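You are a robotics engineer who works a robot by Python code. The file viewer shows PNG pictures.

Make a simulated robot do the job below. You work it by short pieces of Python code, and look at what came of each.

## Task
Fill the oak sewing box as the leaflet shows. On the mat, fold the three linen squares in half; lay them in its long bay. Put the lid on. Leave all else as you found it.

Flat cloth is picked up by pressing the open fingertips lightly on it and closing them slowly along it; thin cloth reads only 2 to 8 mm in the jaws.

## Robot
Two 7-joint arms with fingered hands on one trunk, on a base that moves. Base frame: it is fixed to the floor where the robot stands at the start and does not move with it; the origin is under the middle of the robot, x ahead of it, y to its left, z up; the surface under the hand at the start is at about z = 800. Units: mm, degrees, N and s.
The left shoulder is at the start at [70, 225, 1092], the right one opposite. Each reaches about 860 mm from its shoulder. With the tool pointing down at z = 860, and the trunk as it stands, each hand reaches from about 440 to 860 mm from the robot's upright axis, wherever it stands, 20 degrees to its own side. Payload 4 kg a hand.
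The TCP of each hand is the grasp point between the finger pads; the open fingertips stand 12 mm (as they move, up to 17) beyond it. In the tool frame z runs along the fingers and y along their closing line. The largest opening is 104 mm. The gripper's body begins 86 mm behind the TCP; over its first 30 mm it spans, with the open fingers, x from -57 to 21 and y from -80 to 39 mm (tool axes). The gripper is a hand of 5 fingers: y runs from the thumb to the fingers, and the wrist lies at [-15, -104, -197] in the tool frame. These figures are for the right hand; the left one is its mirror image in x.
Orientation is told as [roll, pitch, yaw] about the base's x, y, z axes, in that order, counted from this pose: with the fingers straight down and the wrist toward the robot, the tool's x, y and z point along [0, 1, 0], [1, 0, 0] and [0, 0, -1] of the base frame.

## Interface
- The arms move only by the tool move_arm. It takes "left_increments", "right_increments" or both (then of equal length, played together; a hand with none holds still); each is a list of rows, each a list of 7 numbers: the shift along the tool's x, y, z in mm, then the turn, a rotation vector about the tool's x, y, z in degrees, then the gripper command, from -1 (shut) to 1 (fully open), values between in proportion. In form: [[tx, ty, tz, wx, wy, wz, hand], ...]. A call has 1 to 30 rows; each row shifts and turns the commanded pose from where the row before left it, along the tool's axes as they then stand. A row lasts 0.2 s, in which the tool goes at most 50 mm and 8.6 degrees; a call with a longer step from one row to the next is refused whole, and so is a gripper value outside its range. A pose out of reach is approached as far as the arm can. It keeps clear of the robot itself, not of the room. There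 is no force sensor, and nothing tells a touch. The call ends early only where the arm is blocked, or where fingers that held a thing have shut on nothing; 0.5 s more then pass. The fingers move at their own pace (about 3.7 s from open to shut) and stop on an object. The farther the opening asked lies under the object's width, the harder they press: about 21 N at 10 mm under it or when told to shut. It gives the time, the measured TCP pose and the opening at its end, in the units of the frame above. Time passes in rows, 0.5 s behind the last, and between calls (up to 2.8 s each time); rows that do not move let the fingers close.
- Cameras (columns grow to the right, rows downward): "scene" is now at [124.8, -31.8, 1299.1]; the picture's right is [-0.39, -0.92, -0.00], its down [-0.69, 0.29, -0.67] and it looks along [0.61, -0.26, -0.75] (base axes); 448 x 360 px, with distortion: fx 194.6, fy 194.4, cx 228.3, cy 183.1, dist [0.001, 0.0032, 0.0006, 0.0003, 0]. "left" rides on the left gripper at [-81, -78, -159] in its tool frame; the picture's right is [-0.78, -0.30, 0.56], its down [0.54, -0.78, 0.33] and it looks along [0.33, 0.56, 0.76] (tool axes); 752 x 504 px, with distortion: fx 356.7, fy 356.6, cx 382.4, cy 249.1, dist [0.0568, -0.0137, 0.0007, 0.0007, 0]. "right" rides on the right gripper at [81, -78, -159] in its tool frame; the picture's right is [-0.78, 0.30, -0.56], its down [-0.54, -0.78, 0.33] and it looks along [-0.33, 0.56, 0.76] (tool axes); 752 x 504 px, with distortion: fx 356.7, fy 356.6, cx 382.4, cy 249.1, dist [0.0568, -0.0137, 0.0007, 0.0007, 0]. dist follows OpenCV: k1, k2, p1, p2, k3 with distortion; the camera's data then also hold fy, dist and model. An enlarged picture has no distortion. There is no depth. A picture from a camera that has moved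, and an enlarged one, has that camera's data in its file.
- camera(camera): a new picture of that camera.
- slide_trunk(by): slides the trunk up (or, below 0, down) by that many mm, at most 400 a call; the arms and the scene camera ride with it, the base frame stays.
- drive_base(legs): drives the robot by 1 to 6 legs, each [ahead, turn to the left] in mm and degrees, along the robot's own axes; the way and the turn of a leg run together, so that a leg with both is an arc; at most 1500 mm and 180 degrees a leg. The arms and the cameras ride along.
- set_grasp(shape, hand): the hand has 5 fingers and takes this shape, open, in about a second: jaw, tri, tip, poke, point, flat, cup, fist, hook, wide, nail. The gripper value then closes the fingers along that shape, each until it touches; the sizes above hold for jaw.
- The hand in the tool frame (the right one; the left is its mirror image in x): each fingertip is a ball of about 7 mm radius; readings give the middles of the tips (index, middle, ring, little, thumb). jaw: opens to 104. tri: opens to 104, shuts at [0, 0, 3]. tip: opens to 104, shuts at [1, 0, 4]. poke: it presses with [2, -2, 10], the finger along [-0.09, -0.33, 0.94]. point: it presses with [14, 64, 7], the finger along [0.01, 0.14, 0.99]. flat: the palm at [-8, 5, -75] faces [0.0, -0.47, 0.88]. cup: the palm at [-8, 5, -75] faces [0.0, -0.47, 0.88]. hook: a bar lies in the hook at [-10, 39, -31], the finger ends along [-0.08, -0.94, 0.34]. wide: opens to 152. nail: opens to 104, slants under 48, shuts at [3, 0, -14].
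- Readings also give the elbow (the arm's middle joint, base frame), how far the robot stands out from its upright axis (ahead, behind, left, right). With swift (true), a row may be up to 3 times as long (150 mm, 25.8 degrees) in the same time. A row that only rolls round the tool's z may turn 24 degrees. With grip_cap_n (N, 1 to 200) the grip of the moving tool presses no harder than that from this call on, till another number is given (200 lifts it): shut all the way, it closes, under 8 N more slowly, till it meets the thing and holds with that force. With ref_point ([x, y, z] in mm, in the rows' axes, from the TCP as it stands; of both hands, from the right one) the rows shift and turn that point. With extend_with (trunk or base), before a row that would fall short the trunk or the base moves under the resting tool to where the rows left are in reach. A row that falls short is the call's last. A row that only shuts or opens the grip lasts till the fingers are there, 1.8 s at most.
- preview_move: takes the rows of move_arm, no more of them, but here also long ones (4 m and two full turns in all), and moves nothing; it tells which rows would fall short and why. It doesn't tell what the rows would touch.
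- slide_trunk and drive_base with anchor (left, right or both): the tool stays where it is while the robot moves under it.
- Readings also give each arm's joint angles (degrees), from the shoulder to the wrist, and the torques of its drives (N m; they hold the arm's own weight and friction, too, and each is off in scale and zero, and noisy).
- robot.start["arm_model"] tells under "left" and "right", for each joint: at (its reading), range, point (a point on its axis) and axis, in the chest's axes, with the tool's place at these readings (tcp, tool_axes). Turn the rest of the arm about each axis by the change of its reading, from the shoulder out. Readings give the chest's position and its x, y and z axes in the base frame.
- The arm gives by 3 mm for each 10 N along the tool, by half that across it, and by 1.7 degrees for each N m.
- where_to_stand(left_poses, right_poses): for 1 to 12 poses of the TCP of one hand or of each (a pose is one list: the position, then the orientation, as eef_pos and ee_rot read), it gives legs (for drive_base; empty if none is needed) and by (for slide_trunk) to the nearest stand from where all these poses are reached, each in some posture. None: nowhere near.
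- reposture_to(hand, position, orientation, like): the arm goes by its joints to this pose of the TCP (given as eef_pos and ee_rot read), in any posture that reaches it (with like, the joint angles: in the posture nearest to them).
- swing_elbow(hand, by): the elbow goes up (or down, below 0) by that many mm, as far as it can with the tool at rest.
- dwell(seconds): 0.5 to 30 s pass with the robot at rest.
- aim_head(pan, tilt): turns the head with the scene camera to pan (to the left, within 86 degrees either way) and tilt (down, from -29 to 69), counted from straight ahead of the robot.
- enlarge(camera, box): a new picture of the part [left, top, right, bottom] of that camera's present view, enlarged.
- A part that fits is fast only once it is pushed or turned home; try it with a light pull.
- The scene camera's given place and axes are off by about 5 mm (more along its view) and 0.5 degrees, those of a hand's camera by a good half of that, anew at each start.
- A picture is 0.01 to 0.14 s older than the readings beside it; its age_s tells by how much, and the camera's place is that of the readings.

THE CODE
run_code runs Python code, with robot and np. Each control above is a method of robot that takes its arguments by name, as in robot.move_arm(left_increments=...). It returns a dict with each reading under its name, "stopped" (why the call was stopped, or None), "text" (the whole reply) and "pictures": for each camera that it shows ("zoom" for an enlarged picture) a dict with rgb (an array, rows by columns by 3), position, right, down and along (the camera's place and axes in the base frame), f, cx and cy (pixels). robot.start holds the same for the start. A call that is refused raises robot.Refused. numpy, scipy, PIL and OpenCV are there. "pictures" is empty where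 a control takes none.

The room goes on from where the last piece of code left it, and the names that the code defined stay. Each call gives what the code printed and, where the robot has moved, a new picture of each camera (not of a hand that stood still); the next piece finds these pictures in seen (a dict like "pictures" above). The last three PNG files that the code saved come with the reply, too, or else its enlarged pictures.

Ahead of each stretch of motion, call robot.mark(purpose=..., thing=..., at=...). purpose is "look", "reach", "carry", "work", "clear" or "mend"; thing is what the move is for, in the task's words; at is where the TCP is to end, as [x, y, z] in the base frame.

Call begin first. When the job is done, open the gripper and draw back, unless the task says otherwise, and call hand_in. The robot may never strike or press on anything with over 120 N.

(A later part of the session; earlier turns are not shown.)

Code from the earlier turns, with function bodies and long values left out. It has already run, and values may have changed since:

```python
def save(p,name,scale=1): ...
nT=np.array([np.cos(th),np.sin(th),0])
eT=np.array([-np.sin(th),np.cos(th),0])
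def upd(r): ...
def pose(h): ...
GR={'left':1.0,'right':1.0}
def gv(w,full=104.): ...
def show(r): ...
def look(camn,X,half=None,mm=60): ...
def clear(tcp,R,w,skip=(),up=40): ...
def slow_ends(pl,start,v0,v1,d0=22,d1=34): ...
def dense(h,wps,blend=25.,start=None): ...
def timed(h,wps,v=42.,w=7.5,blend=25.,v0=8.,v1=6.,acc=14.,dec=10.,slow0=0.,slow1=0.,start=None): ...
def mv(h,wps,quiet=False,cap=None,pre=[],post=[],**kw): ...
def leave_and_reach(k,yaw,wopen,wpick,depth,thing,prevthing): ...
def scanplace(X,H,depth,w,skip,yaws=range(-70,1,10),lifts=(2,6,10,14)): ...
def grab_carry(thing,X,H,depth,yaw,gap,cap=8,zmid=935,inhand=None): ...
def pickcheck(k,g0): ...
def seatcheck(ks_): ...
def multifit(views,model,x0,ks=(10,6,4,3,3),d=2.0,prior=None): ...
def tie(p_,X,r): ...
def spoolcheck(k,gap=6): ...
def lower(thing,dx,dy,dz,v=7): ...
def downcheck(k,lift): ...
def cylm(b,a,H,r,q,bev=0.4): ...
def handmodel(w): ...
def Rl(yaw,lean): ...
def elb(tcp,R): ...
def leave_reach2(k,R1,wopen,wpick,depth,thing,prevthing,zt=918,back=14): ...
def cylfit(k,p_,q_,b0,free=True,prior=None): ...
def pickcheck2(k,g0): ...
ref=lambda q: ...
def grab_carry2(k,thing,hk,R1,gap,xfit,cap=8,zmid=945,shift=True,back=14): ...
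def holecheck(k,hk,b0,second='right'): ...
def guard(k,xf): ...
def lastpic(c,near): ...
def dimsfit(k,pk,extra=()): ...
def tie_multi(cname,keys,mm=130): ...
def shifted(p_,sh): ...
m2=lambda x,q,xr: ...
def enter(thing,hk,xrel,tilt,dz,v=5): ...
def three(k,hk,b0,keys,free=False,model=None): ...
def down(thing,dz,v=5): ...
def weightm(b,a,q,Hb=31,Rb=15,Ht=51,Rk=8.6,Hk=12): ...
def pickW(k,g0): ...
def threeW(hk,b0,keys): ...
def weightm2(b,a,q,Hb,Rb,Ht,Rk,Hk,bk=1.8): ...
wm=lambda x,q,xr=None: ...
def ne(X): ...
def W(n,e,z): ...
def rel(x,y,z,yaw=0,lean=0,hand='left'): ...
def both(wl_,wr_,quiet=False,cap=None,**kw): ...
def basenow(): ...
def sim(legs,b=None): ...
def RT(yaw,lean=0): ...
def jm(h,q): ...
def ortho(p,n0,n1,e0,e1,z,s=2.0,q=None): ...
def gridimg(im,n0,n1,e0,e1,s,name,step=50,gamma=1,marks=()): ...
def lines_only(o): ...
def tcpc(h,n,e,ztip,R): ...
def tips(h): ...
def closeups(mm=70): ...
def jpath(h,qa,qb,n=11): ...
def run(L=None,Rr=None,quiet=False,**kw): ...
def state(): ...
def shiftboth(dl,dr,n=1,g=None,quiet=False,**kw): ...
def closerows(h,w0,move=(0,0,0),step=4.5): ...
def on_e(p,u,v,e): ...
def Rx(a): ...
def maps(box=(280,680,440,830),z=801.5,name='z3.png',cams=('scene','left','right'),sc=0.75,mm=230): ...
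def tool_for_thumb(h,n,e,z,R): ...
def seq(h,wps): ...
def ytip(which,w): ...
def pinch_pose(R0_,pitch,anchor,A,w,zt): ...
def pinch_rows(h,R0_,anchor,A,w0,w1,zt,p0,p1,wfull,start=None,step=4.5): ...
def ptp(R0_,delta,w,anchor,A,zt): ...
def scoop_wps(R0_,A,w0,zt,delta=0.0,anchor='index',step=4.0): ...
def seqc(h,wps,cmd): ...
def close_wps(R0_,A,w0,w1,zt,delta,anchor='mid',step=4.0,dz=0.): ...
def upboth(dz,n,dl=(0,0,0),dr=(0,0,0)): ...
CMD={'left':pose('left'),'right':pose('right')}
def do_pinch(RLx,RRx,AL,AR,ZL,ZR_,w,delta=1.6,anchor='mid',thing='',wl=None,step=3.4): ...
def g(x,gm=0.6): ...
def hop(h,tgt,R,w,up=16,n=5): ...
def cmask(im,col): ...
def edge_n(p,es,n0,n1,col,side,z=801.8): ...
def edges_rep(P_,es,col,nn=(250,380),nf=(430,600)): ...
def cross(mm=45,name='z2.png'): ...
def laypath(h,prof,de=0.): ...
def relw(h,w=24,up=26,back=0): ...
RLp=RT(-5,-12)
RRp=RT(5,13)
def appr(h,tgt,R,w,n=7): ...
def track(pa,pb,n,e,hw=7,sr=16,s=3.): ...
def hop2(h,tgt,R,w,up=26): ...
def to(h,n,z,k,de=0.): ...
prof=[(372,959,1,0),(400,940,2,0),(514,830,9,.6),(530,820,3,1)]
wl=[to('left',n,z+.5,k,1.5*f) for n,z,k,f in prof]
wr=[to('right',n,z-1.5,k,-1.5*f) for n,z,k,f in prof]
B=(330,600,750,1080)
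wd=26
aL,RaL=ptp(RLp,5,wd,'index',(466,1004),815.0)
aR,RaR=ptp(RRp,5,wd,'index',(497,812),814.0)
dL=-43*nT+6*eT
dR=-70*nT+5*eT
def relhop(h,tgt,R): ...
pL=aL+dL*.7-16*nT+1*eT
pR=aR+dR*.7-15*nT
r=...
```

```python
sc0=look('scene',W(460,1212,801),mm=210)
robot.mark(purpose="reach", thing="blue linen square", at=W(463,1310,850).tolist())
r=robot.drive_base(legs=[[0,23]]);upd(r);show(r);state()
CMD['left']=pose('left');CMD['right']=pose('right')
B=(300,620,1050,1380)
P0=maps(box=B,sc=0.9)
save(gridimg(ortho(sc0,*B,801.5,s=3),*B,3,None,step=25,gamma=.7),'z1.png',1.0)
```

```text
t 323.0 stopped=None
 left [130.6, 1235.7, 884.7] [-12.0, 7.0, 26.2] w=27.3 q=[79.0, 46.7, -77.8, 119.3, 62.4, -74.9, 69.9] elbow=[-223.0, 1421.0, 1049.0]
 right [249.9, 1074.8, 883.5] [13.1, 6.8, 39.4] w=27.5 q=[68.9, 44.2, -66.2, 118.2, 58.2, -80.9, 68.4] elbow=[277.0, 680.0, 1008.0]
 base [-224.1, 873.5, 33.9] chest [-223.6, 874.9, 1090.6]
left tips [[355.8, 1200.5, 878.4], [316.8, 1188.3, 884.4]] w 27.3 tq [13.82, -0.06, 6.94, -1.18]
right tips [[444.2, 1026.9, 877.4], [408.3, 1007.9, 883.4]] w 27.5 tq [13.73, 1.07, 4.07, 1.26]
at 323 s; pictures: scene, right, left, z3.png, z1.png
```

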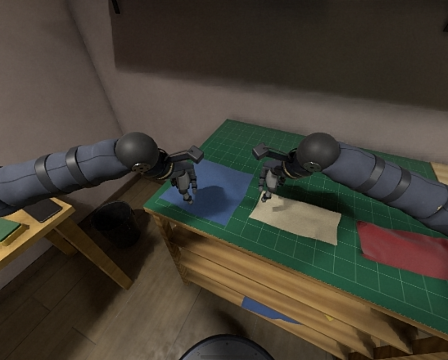

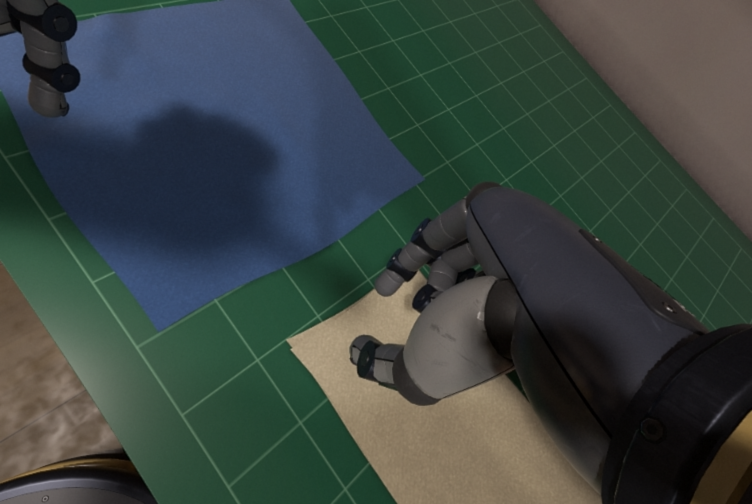

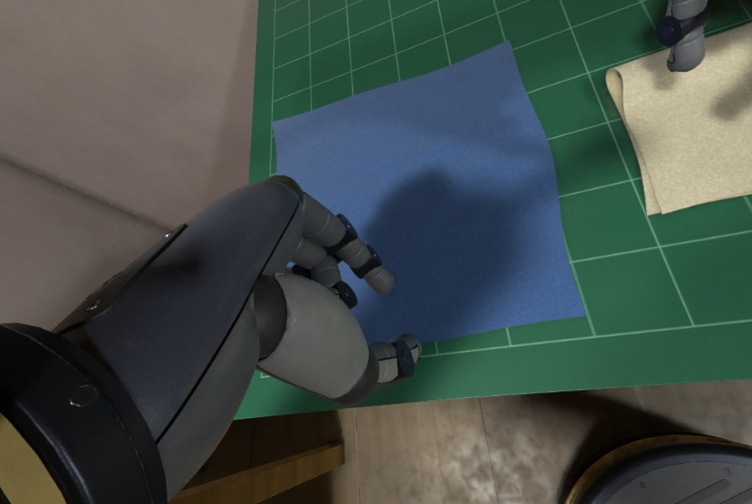

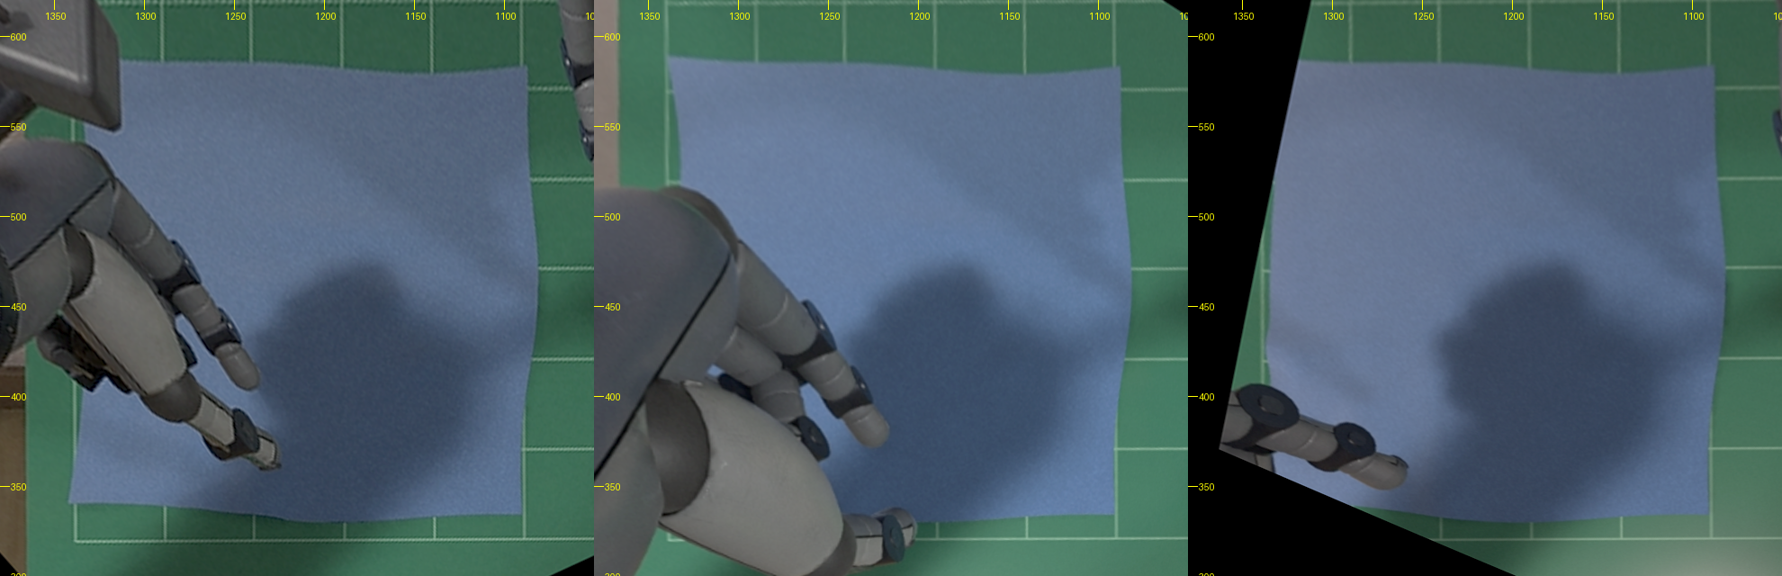

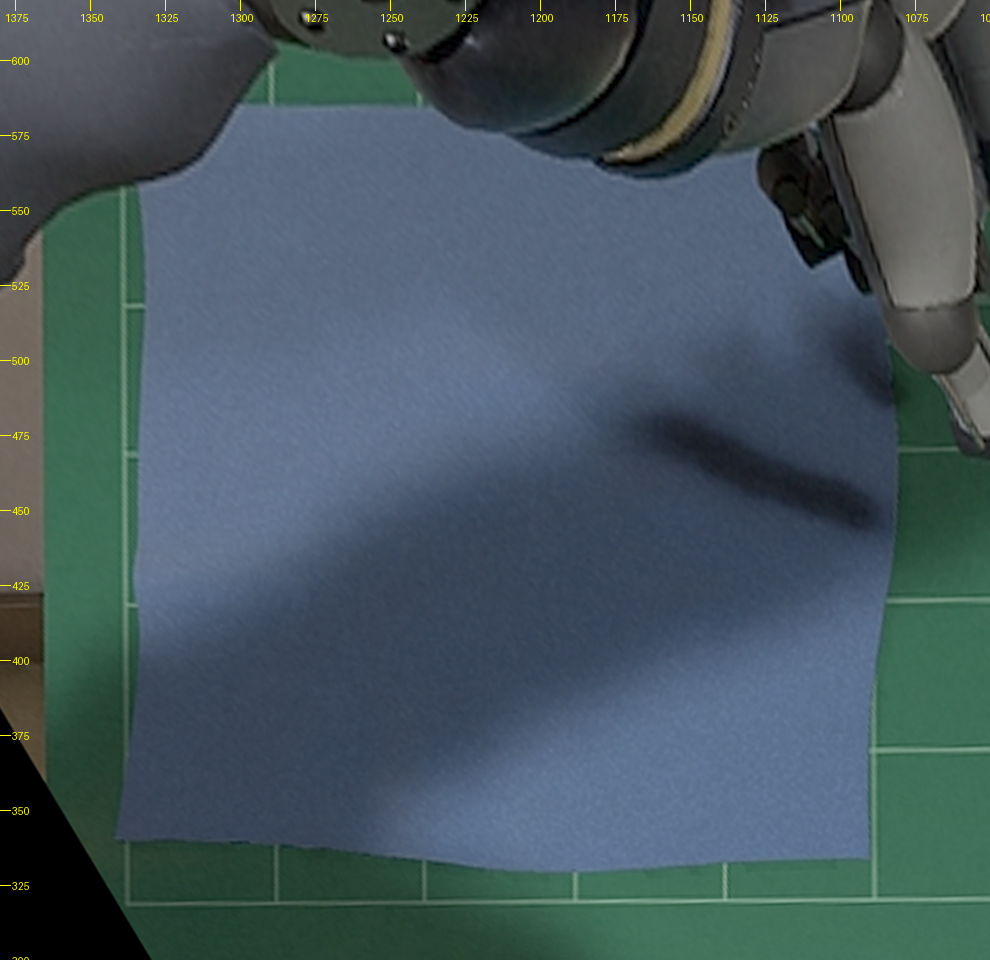

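```python
AL=(462,1307.5);AR=(457,1107.5);w0=63;DL=2.1;DR=1.7;ZL=809.6;ZR=808.5
a1,Ra=ptp(RLp,DL,w0,'mid',AL,ZL);b1,Rb_=ptp(RRp,DR,w0,'mid',AR,ZR)
robot.mark(purpose="reach", thing="blue linen square, middle line", at=a1.tolist())
r=run(seqc('left',appr('left',a1,Ra,w0,8),CMD['left']),seqc('right',appr('right',b1,Rb_,w0,8),CMD['right']));state()
ES=[1320,1300,1260,1210,1160,1115,1098]
P0=maps(box=B,sc=0.9,name='z1.png');edges_rep(P0,ES,'blue',nn=(305,420),nf=(500,620))
def thumbA(R0,A,w,zt,delta):
    p,R=ptp(R0,delta,w,'mid',A,zt);return tuple(ne(p+R@ytip('thumb',w))[:2])
TL=thumbA(RLp,AL,w0,ZL,DL);TR=thumbA(RRp,AR,w0,ZR,DR)
robot.mark(purpose="work", thing="blue linen square: gather its middle line", at=a1.tolist())
r=run(seqc('left',close_wps(RLp,TL,w0,48,ZL,DL,'thumb',3.1),CMD['left']),seqc('right',close_wps(RRp,TR,w0,48,ZR,DR,'thumb',3.1),CMD['right']));state()
P1=maps(box=B,sc=0.9);edges_rep(P1,ES,'blue',nn=(305,420),nf=(500,620));cr=cross(60)
```

```text
t 326.1 stopped=None
 left [235.3, 1367.0, 813.0] [-12.0, 0.9, 4.6] w=61.0 q=[72.0, 37.7, -75.2, 74.5, 83.3, -52.5, 6.9] elbow=[-180.0, 1401.0, 1011.0]
 right [264.0, 1167.8, 811.9] [13.4, 0.8, 15.2] w=60.8 q=[64.8, 24.6, -75.4, 103.2, 31.6, -87.7, 95.5] elbow=[260.0, 785.0, 964.0]
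 base [-224.1, 873.5, 33.9] chest [-224.4, 873.9, 1090.9]
left tips [[499.3, 1303.9, 807.8], [423.1, 1310.8, 810.2]] w 61.0 tq [14.51, 0.56, 4.81, -0.47]
right tips [[494.7, 1111.7, 807.1], [418.6, 1103.0, 809.5]] w 60.8 tq [12.76, 0.37, 2.65, 2.08]
e    [1320, 1300, 1260, 1210, 1160, 1115, 1098]
near [341.  340.2 336.8 331.  331.8 334.5 334.8]
far  scene [586.2 584.8 553.2 567.8 567.8   nan   nan]
far  left [587.  585.8 585.2 583.5 579.2 580.2 582. ]
far  right [586.2 585.2 585.5 583.8 579.8 581.  582.8]
t 327.6 stopped=None
 left [226.2, 1365.5, 812.8] [-12.0, 1.5, 4.6] w=38.9 q=[71.8, 38.7, -75.3, 76.2, 83.1, -53.1, 7.9] elbow=[-186.0, 1403.0, 1012.0]
 right [254.4, 1165.9, 812.0] [13.2, 1.3, 15.2] w=41.9 q=[64.5, 24.4, -75.4, 104.3, 31.7, -88.9, 96.2] elbow=[259.0, 786.0, 963.0]
 base [-224.2, 873.4, 33.9] chest [-225.5, 873.7, 1090.8]
left tips [[477.8, 1303.7, 809.7], [422.3, 1309.6, 810.1]] w 38.9 tq [15.69, 0.67, 5.57, -1.13]
right tips [[474.7, 1110.2, 808.2], [416.5, 1104.3, 810.0]] w 41.9 tq [13.89, 0.67, 3.44, 1.31]
e    [1320, 1300, 1260, 1210, 1160, 1115, 1098]
near [341.  340.2 336.8 331.  331.8 334.5 334.8]
far  scene [562.5 562.  540.2 555.  556.2   nan   nan]
far  left [563.2 562.8 563.5 562.8 559.5 561.8 564. ]
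far  right [563.2 562.5 563.5 563.  560.2 562.8 564.8]
at 328 s; pictures: scene, right, left, z1.png, z3.png, z2.png
```

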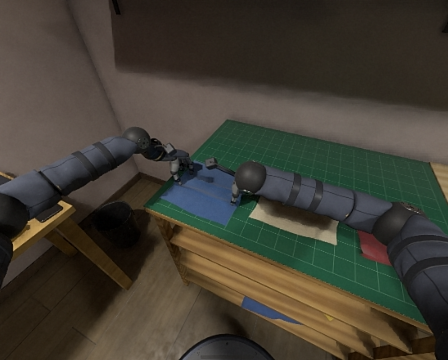

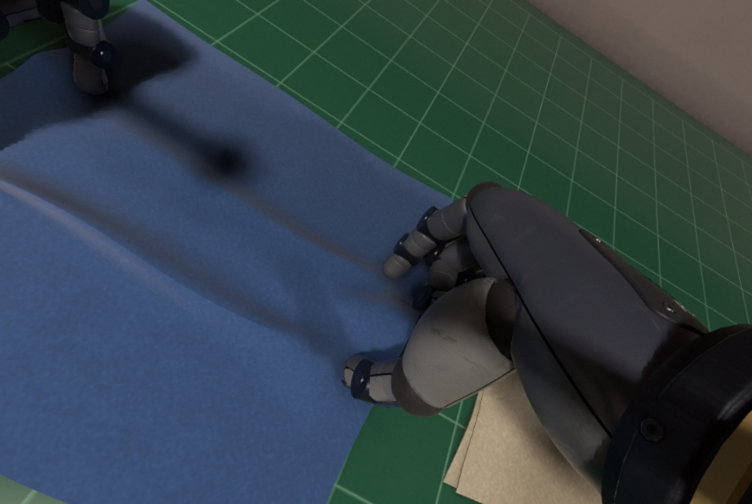

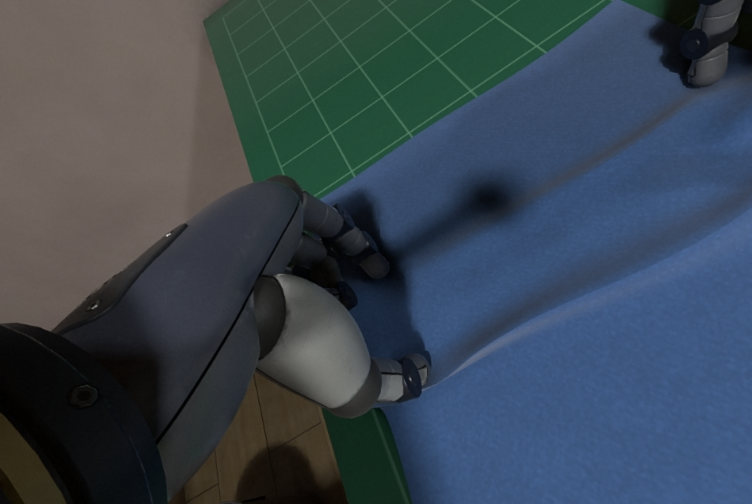

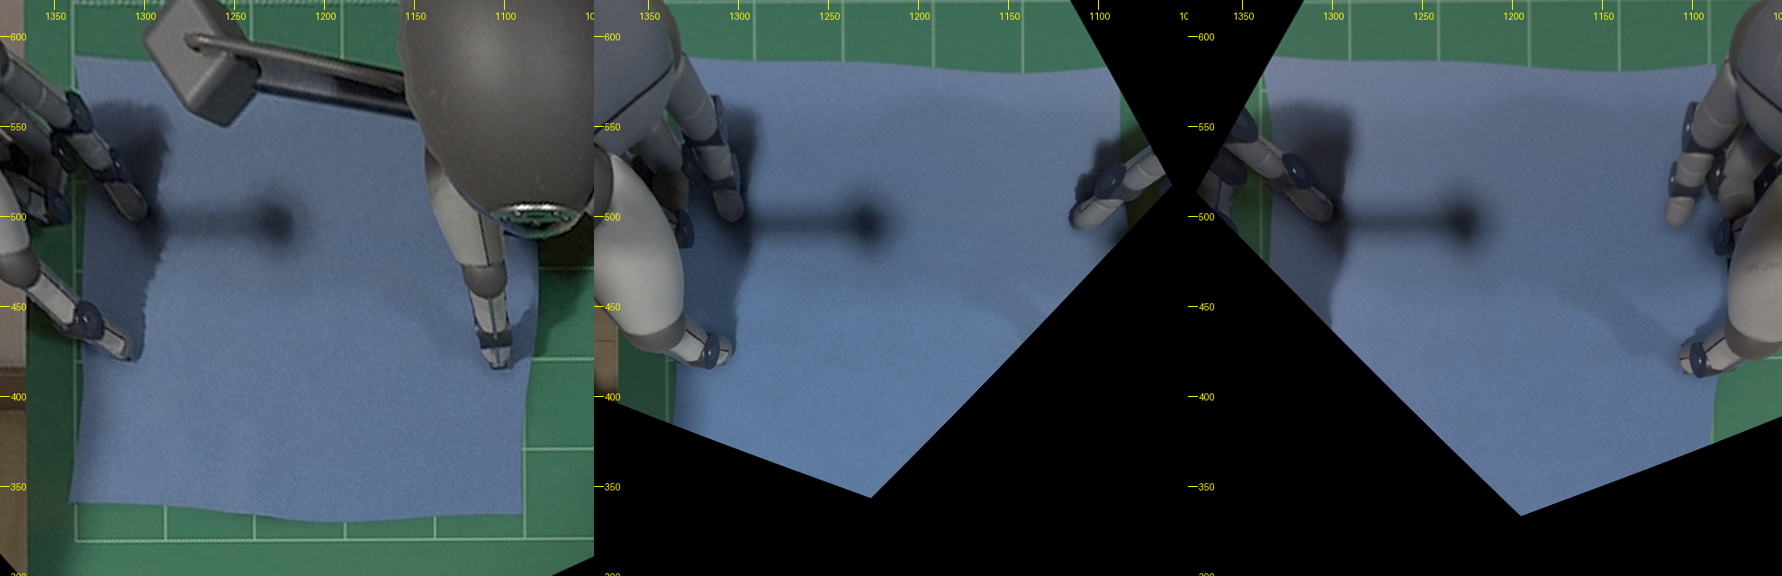

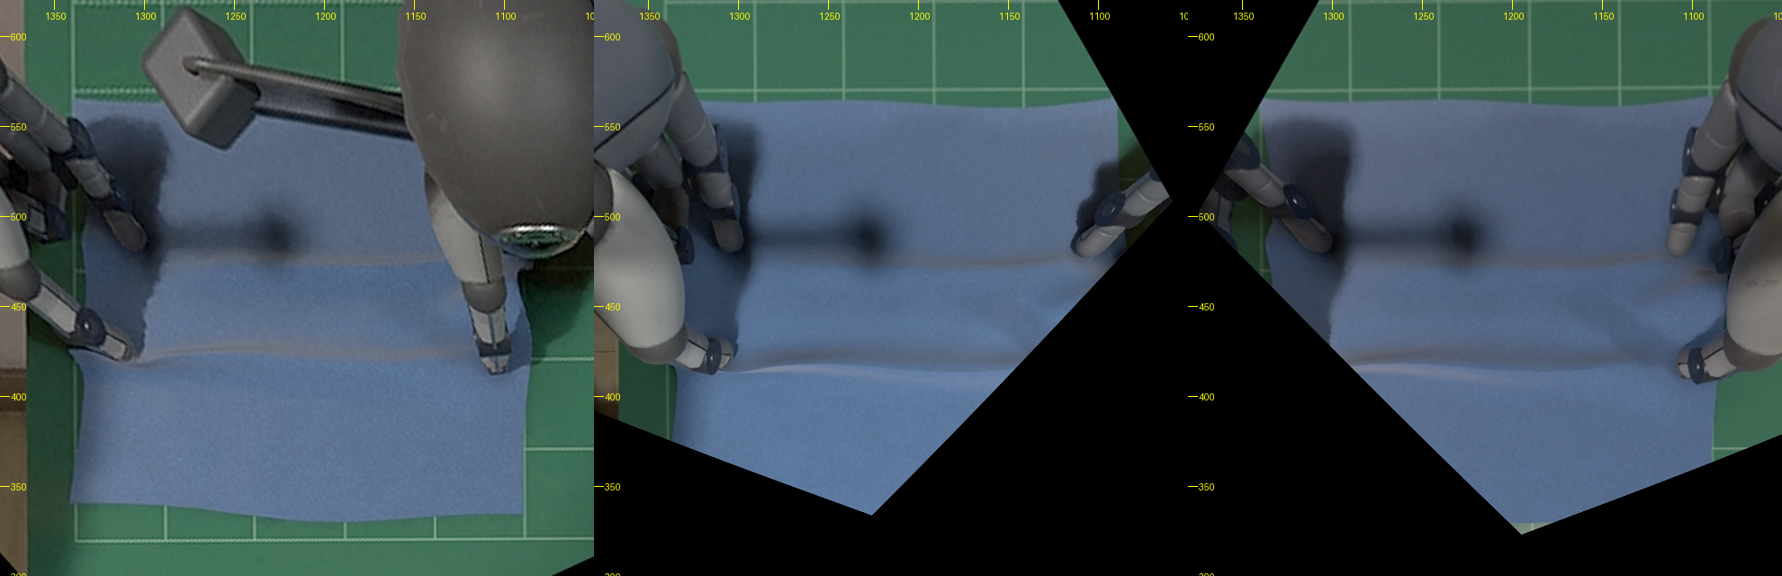

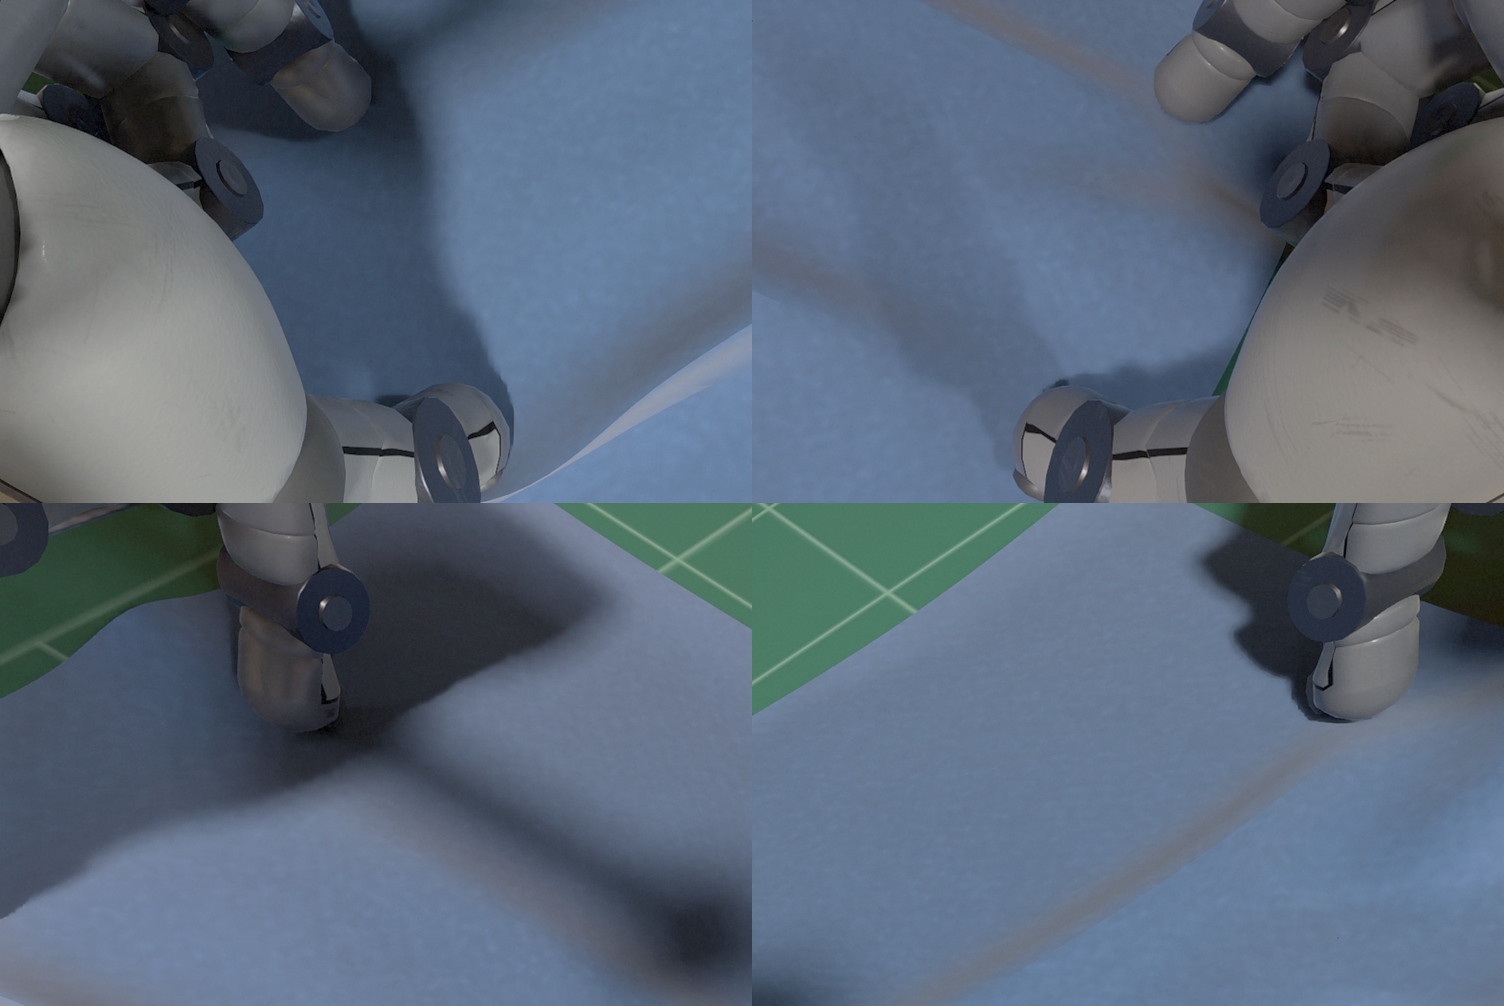

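```python
AL=(413,1306.);AR=(411,1109.);w0=56;DL=1.9;DR=1.6;ZL=809.6;ZR=808.5
a1,Ra=ptp(RLp,DL,w0,'mid',AL,ZL);b1,Rb_=ptp(RRp,DR,w0,'mid',AR,ZR)
robot.mark(purpose="work", thing="blue linen square: take the ridge that formed", at=a1.tolist())
r=run(seqc('left',hop2('left',a1,Ra,w0,27),CMD['left']),seqc('right',hop2('right',b1,Rb_,w0,27),CMD['right']));state()
P0=maps(box=B,sc=0.9,name='z1.png');edges_rep(P0,ES,'blue',nn=(305,400),nf=(500,620))
r=run(seqc('left',close_wps(RLp,AL,w0,34,ZL,DL,'mid',3.3),CMD['left']),seqc('right',close_wps(RRp,AR,w0,34,ZR,DR,'mid',3.3),CMD['right']));state()
P1=maps(box=B,sc=0.9);edges_rep(P1,ES,'blue',nn=(305,400),nf=(500,620));cr=cross()
```

```text
t 330.6 stopped=None
 left [187.9, 1357.7, 813.4] [-11.9, 0.9, 4.6] w=56.2 q=[70.8, 46.3, -76.6, 87.3, 81.3, -51.2, 12.5] elbow=[-227.0, 1415.0, 1016.0]
 right [218.3, 1161.5, 811.7] [13.3, 0.9, 15.1] w=57.0 q=[63.5, 22.8, -76.9, 109.5, 29.6, -93.9, 100.8] elbow=[255.0, 794.0, 956.0]
 base [-224.1, 873.5, 33.9] chest [-224.3, 874.0, 1091.3]
left tips [[447.9, 1302.3, 808.5], [378.6, 1308.7, 810.8]] w 56.2 tq [12.78, 1.45, 5.23, -0.7]
right tips [[446.7, 1111.8, 807.0], [374.4, 1105.8, 809.3]] w 57.0 tq [12.07, 0.32, 2.71, 2.16]
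e    [1320, 1300, 1260, 1210, 1160, 1115, 1098]
near [340.8 340.2 336.5 330.8 331.8 334.8 334.8]
far  scene [564.2 563.2 564.  563.2 560.    nan   nan]
far  left [565.8 564.8 565.5 564.5 561.  562.8 542.2]
far  right [562.5 562.2 564.5 563.8 560.5 562.5 564.8]
t 332.5 stopped=None
 left [187.7, 1356.9, 813.4] [-12.2, 1.8, 4.4] w=33.2 q=[71.0, 46.0, -76.5, 86.8, 82.0, -52.2, 12.3] elbow=[-225.0, 1415.0, 1016.0]
 right [219.5, 1160.9, 810.3] [13.0, 1.5, 15.1] w=28.9 q=[63.4, 22.8, -76.6, 109.2, 30.2, -93.8, 100.4] elbow=[255.0, 794.0, 956.0]
 base [-223.9, 873.6, 33.9] chest [-223.8, 874.1, 1091.1]
left tips [[435.4, 1303.7, 808.7], [389.6, 1307.8, 811.6]] w 33.2 tq [13.48, 1.63, 5.04, -0.99]
right tips [[427.4, 1110.4, 807.9], [397.9, 1107.1, 810.3]] w 28.9 tq [12.9, -0.18, 3.06, 2.24]
e    [1320, 1300, 1260, 1210, 1160, 1115, 1098]
near [337.  336.5 333.8 326.5 325.8 323.2 321.8]
far  scene [556.8 556.8 558.8 559.5 557.5   nan   nan]
far  left [557.2 557.2 559.  559.5 557.5 560.8 537.8]
far  right [551.8 555.8 559.2 559.8 558.5 561.8 564. ]
at 333 s; pictures: scene, right, left, z1.png, z3.png, z2.png
```

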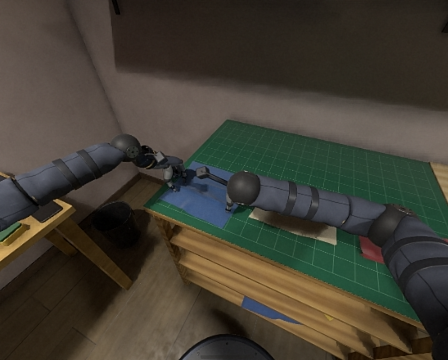

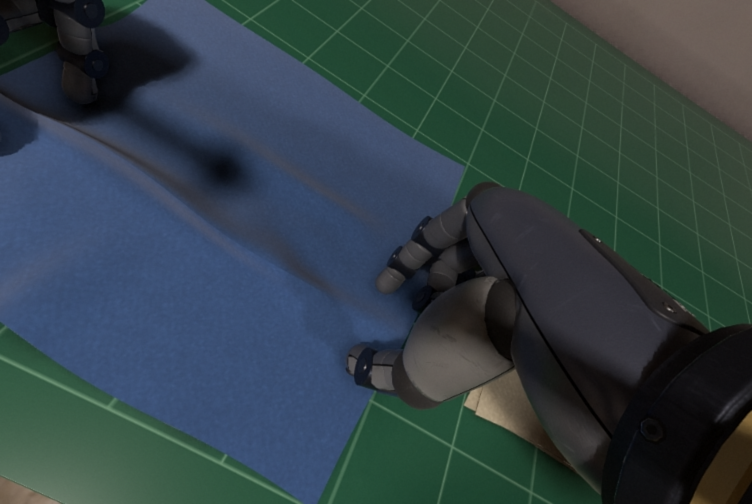

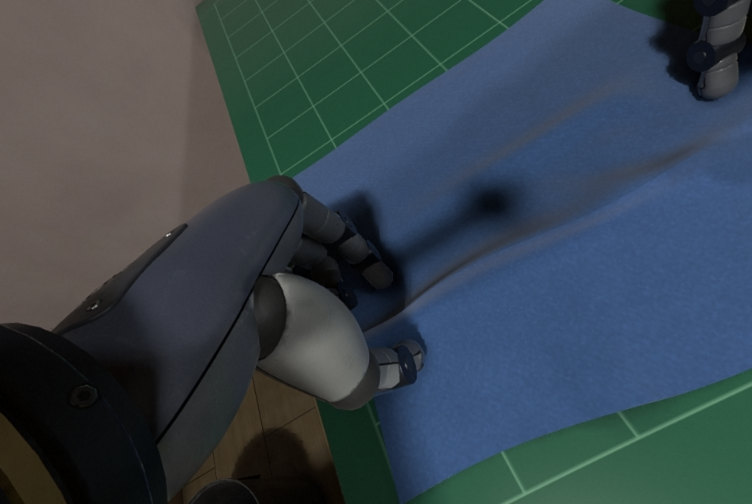

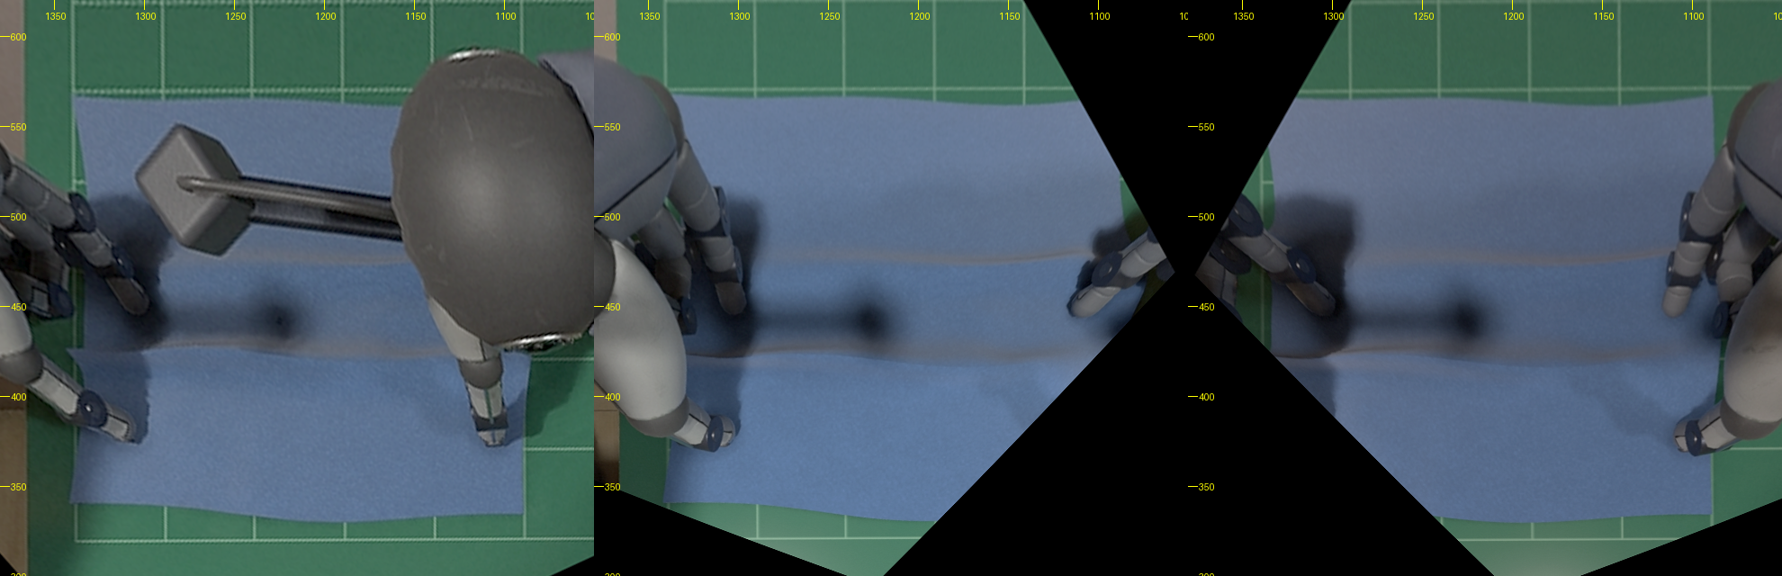

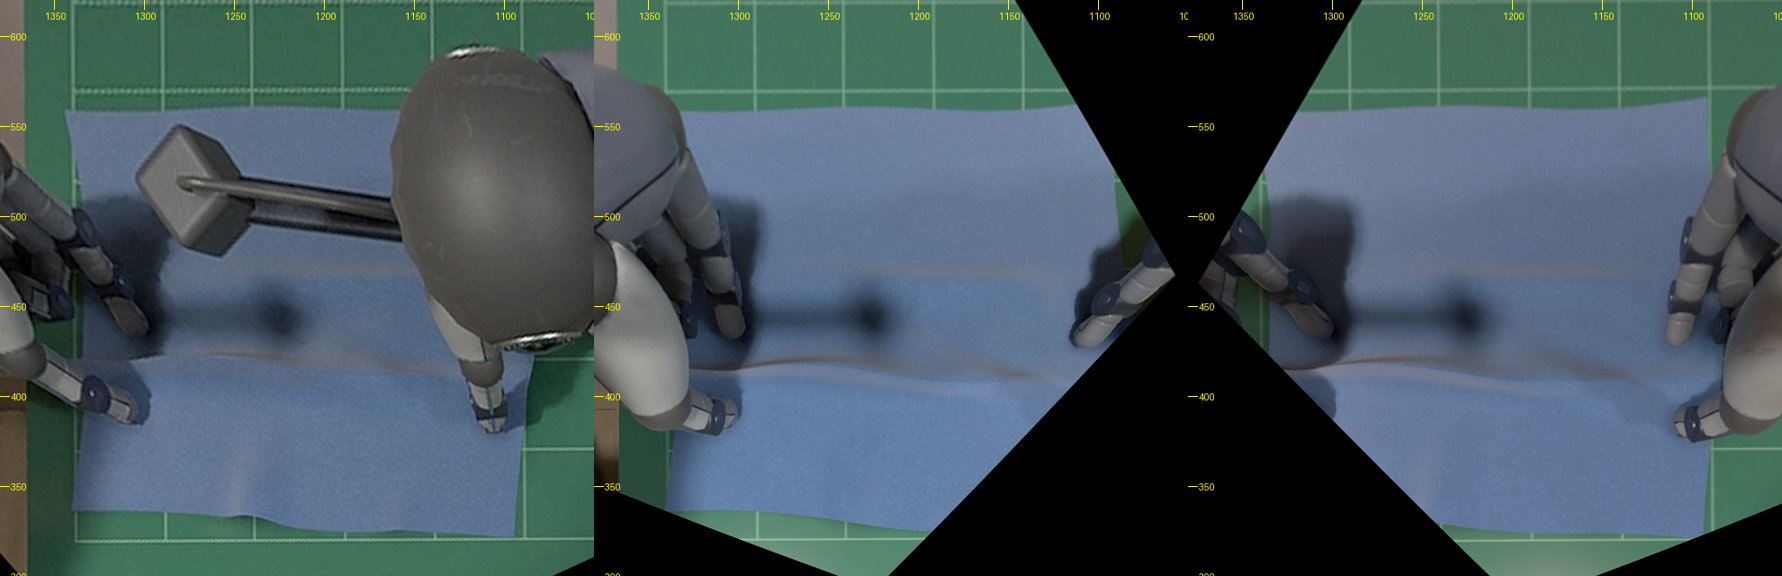

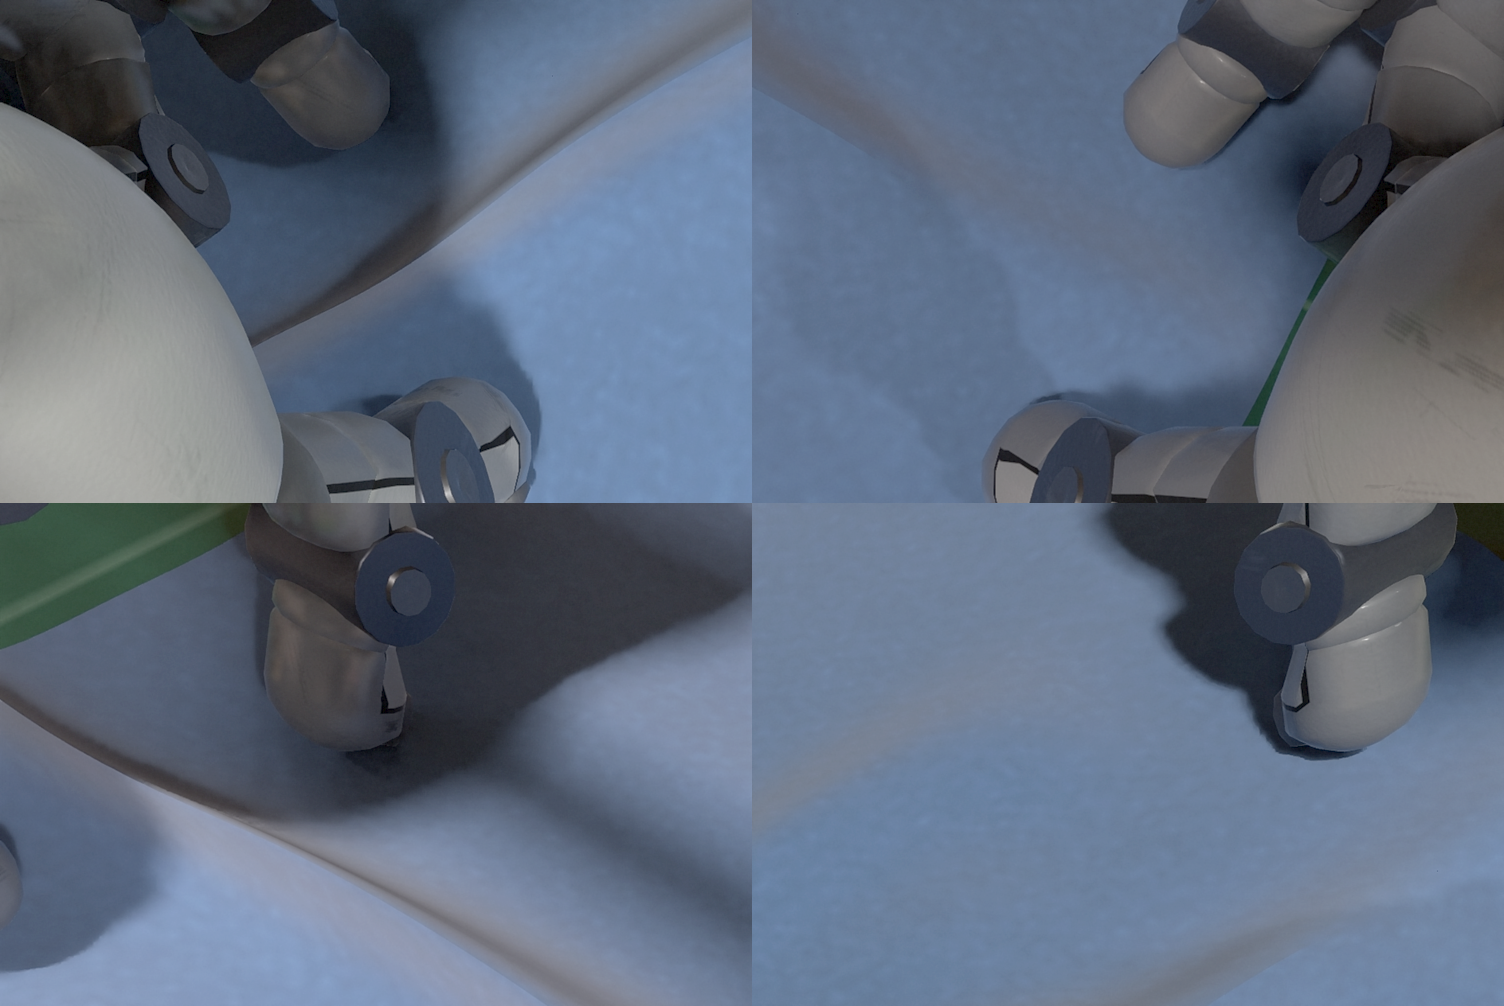

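```python
AI=(433,1111.);w1=58;DR=-0.2;ZR=808.3
p1,R1=ptp(RRp,DR,w1,'index',AI,ZR)
wr=[(CMD['right'][0]+[0,0,9],CMD['right'][1],1),(p1+[0,0,10],R1,3,gv(w1)),(p1+[0,0,8],R1,1),(p1,R1,3)]+close_wps(RRp,AI,w1,36,ZR,DR,'index',3.3)
robot.mark(purpose="mend", thing="blue linen square: raise the ridge's right end", at=wr[-1][0].tolist())
r=run(None,seqc('right',wr,CMD['right']));state()
P1=maps(box=B,sc=0.9);edges_rep(P1,ES,'blue',nn=(305,400),nf=(500,620));cr=cross()
```

```text
t 336.6 stopped=None
 left [186.2, 1356.8, 813.7] [-12.2, 1.8, 4.5] w=33.5 q=[71.1, 46.0, -76.5, 86.9, 82.0, -52.3, 12.3] elbow=[-226.0, 1415.0, 1016.0]
 right [215.4, 1160.8, 812.1] [13.2, -0.2, 14.6] w=35.9 q=[63.9, 22.5, -77.9, 110.2, 28.6, -94.8, 102.2] elbow=[255.0, 796.0, 957.0]
 base [-224.1, 873.5, 33.9] chest [-224.8, 873.7, 1090.5]
left tips [[436.6, 1303.0, 808.6], [387.2, 1307.2, 810.8]] w 33.5 tq [13.52, 0.67, 4.63, -1.52]
right tips [[433.7, 1110.5, 808.3], [381.5, 1106.2, 809.3]] w 35.9 tq [13.01, 0.38, 2.87, 2.41]
e    [1320, 1300, 1260, 1210, 1160, 1115, 1098]
near [333.5 334.  333.8 330.5 333.8 341.5 344.2]
far  scene [557.  557.  559.  559.5 557.2   nan   nan]
far  left [557.5 557.5 559.2 559.5 557.2 560.  538.2]
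far  right [554.  555.  558.8 559.5 557.8 560.5 562.8]
at 337 s; pictures: scene, right, z3.png, z2.png
```

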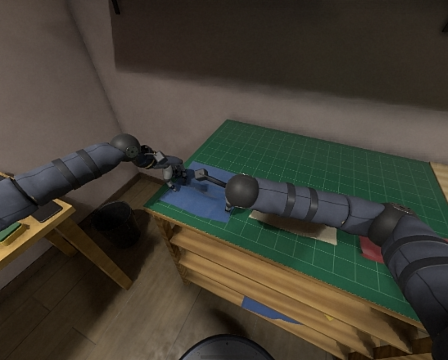

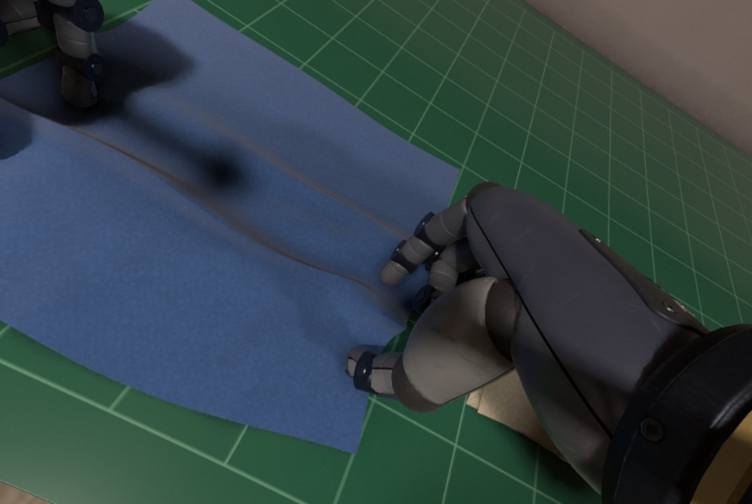

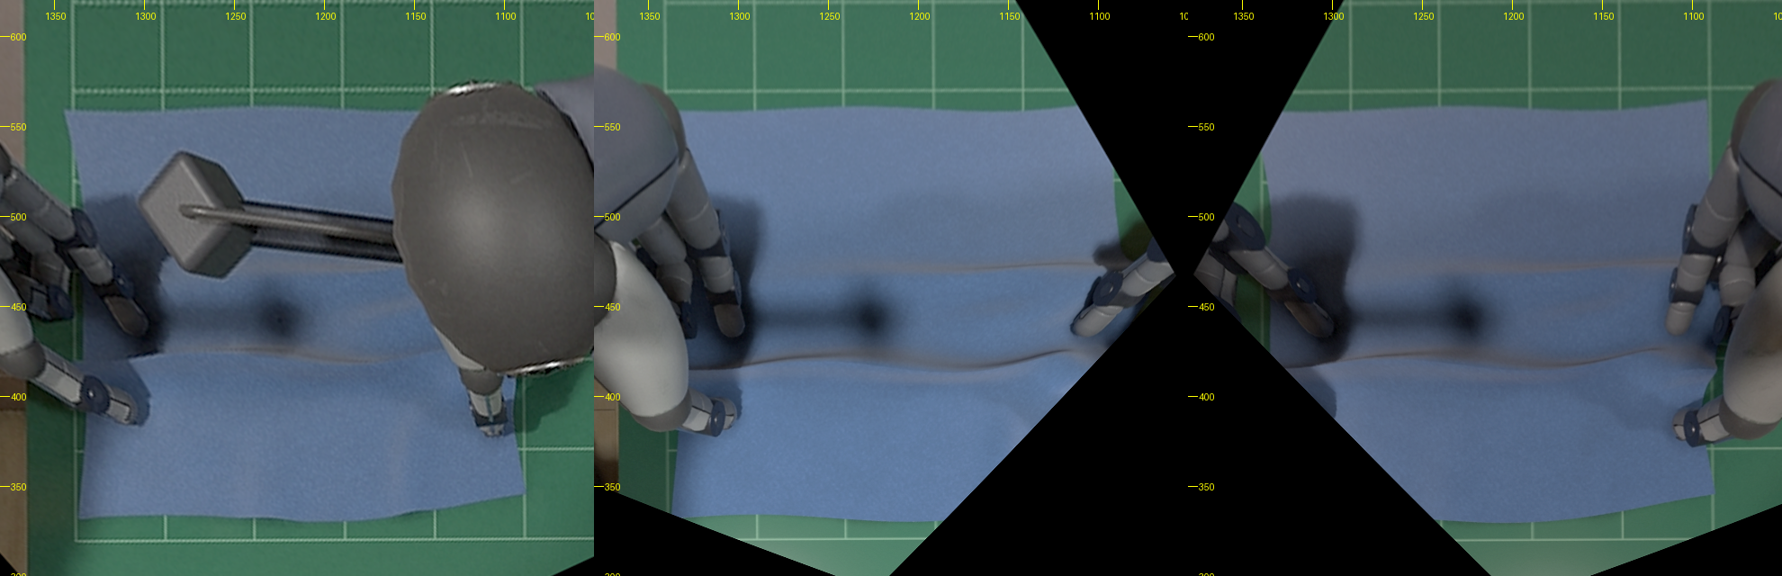

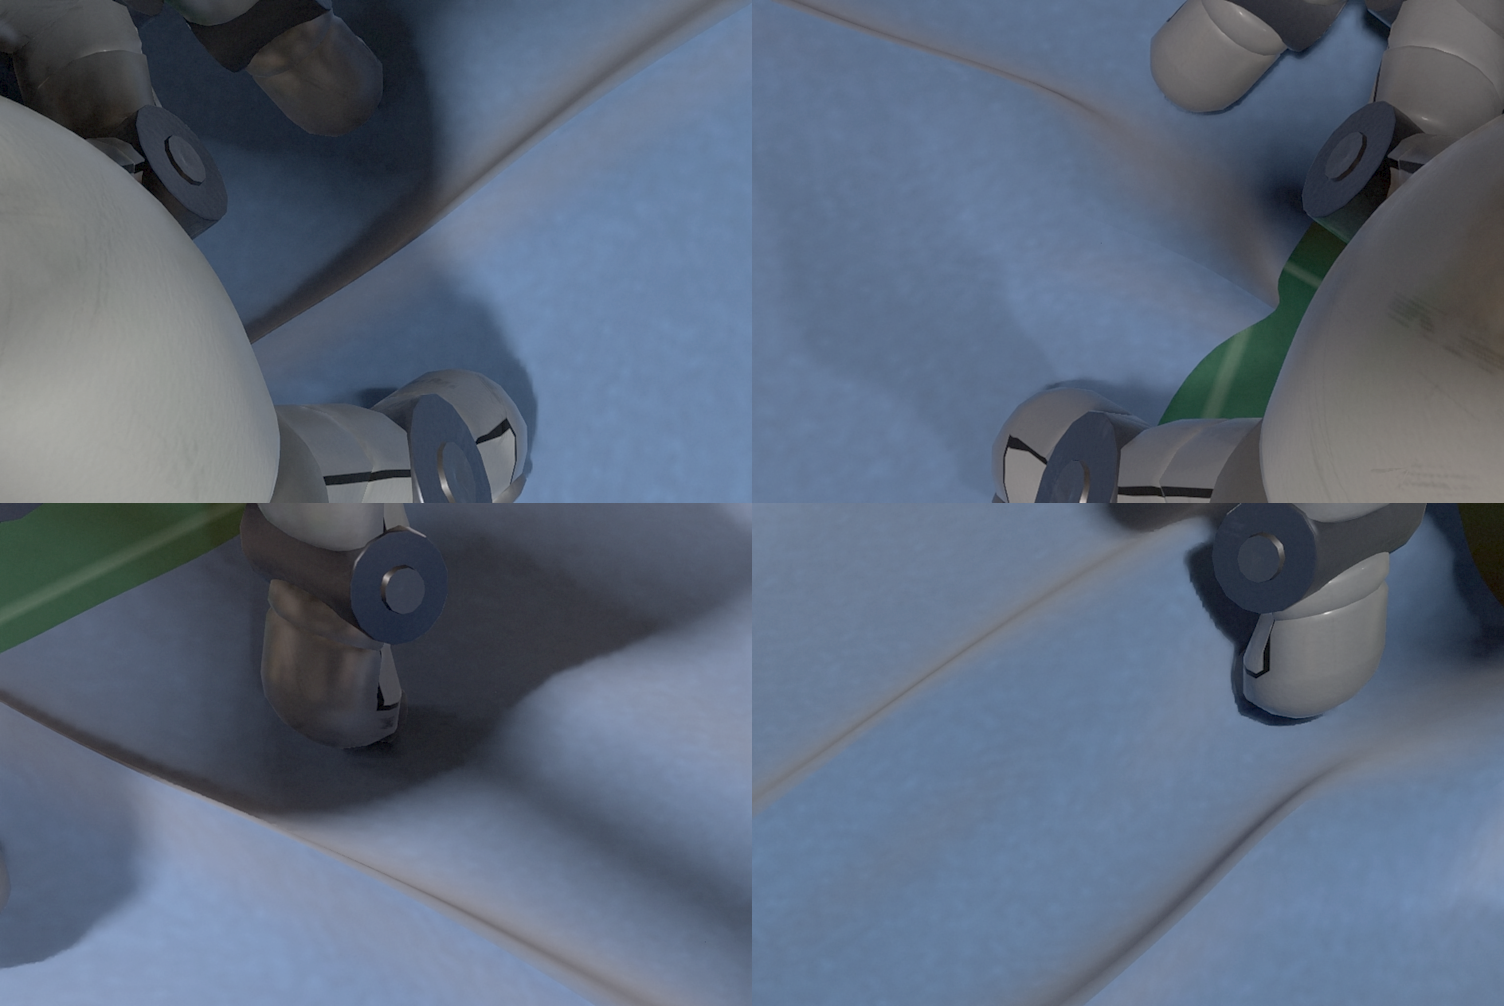

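```python
AL=(411.5,1305.5);AR=(408,1108.5);DL=0.7;DR=0.7;ZL=809.4;ZR=808.3
wl=close_wps(RLp,AL,35,17,ZL,DL,'mid',3.0);wr=close_wps(RRp,AR,35,17,ZR,DR,'mid',3.0)
wl=[(wl[0][0],wl[0][1],1,GR['left'])]+wl;wr=[(wr[0][0],wr[0][1],1,GR['right'])]+wr
robot.mark(purpose="work", thing="blue linen square: gather the ridge", at=wl[-1][0].tolist())
r=run(seqc('left',wl,CMD['left']),seqc('right',wr,CMD['right']));state()
P1=maps(box=B,sc=0.9);edges_rep(P1,ES,'blue',nn=(305,400),nf=(500,620));cr=cross()
```

```text
t 338.7 stopped=None
 left [185.5, 1356.1, 811.6] [-11.9, 1.0, 4.5] w=12.7 q=[70.6, 46.7, -76.5, 88.0, 81.0, -51.2, 12.9] elbow=[-229.0, 1416.0, 1015.0]
 right [215.7, 1160.0, 809.4] [12.8, 0.9, 14.7] w=17.6 q=[63.8, 22.5, -77.6, 109.8, 29.7, -94.7, 101.8] elbow=[255.0, 796.0, 956.0]
 base [-224.1, 873.5, 33.9] chest [-223.9, 874.2, 1090.5]
left tips [[419.8, 1303.3, 809.9], [402.6, 1305.2, 811.3]] w 12.7 tq [14.23, 0.91, 5.72, -1.0]
right tips [[417.2, 1109.1, 808.3], [401.8, 1107.4, 809.7]] w 17.6 tq [14.4, -0.26, 3.71, 2.4]
e    [1320, 1300, 1260, 1210, 1160, 1115, 1098]
near [343.2 343.  341.  337.2 342.  353.5 357.5]
far  scene [544.  545.5 549.8 552.  553.    nan   nan]
far  left [544.5 546.  550.  552.2 553.2 558.8 536. ]
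far  right [542.  545.  550.2 552.8 554.  559.8 545.2]
at 339 s; pictures: scene, right, left, z3.png, z2.png
```

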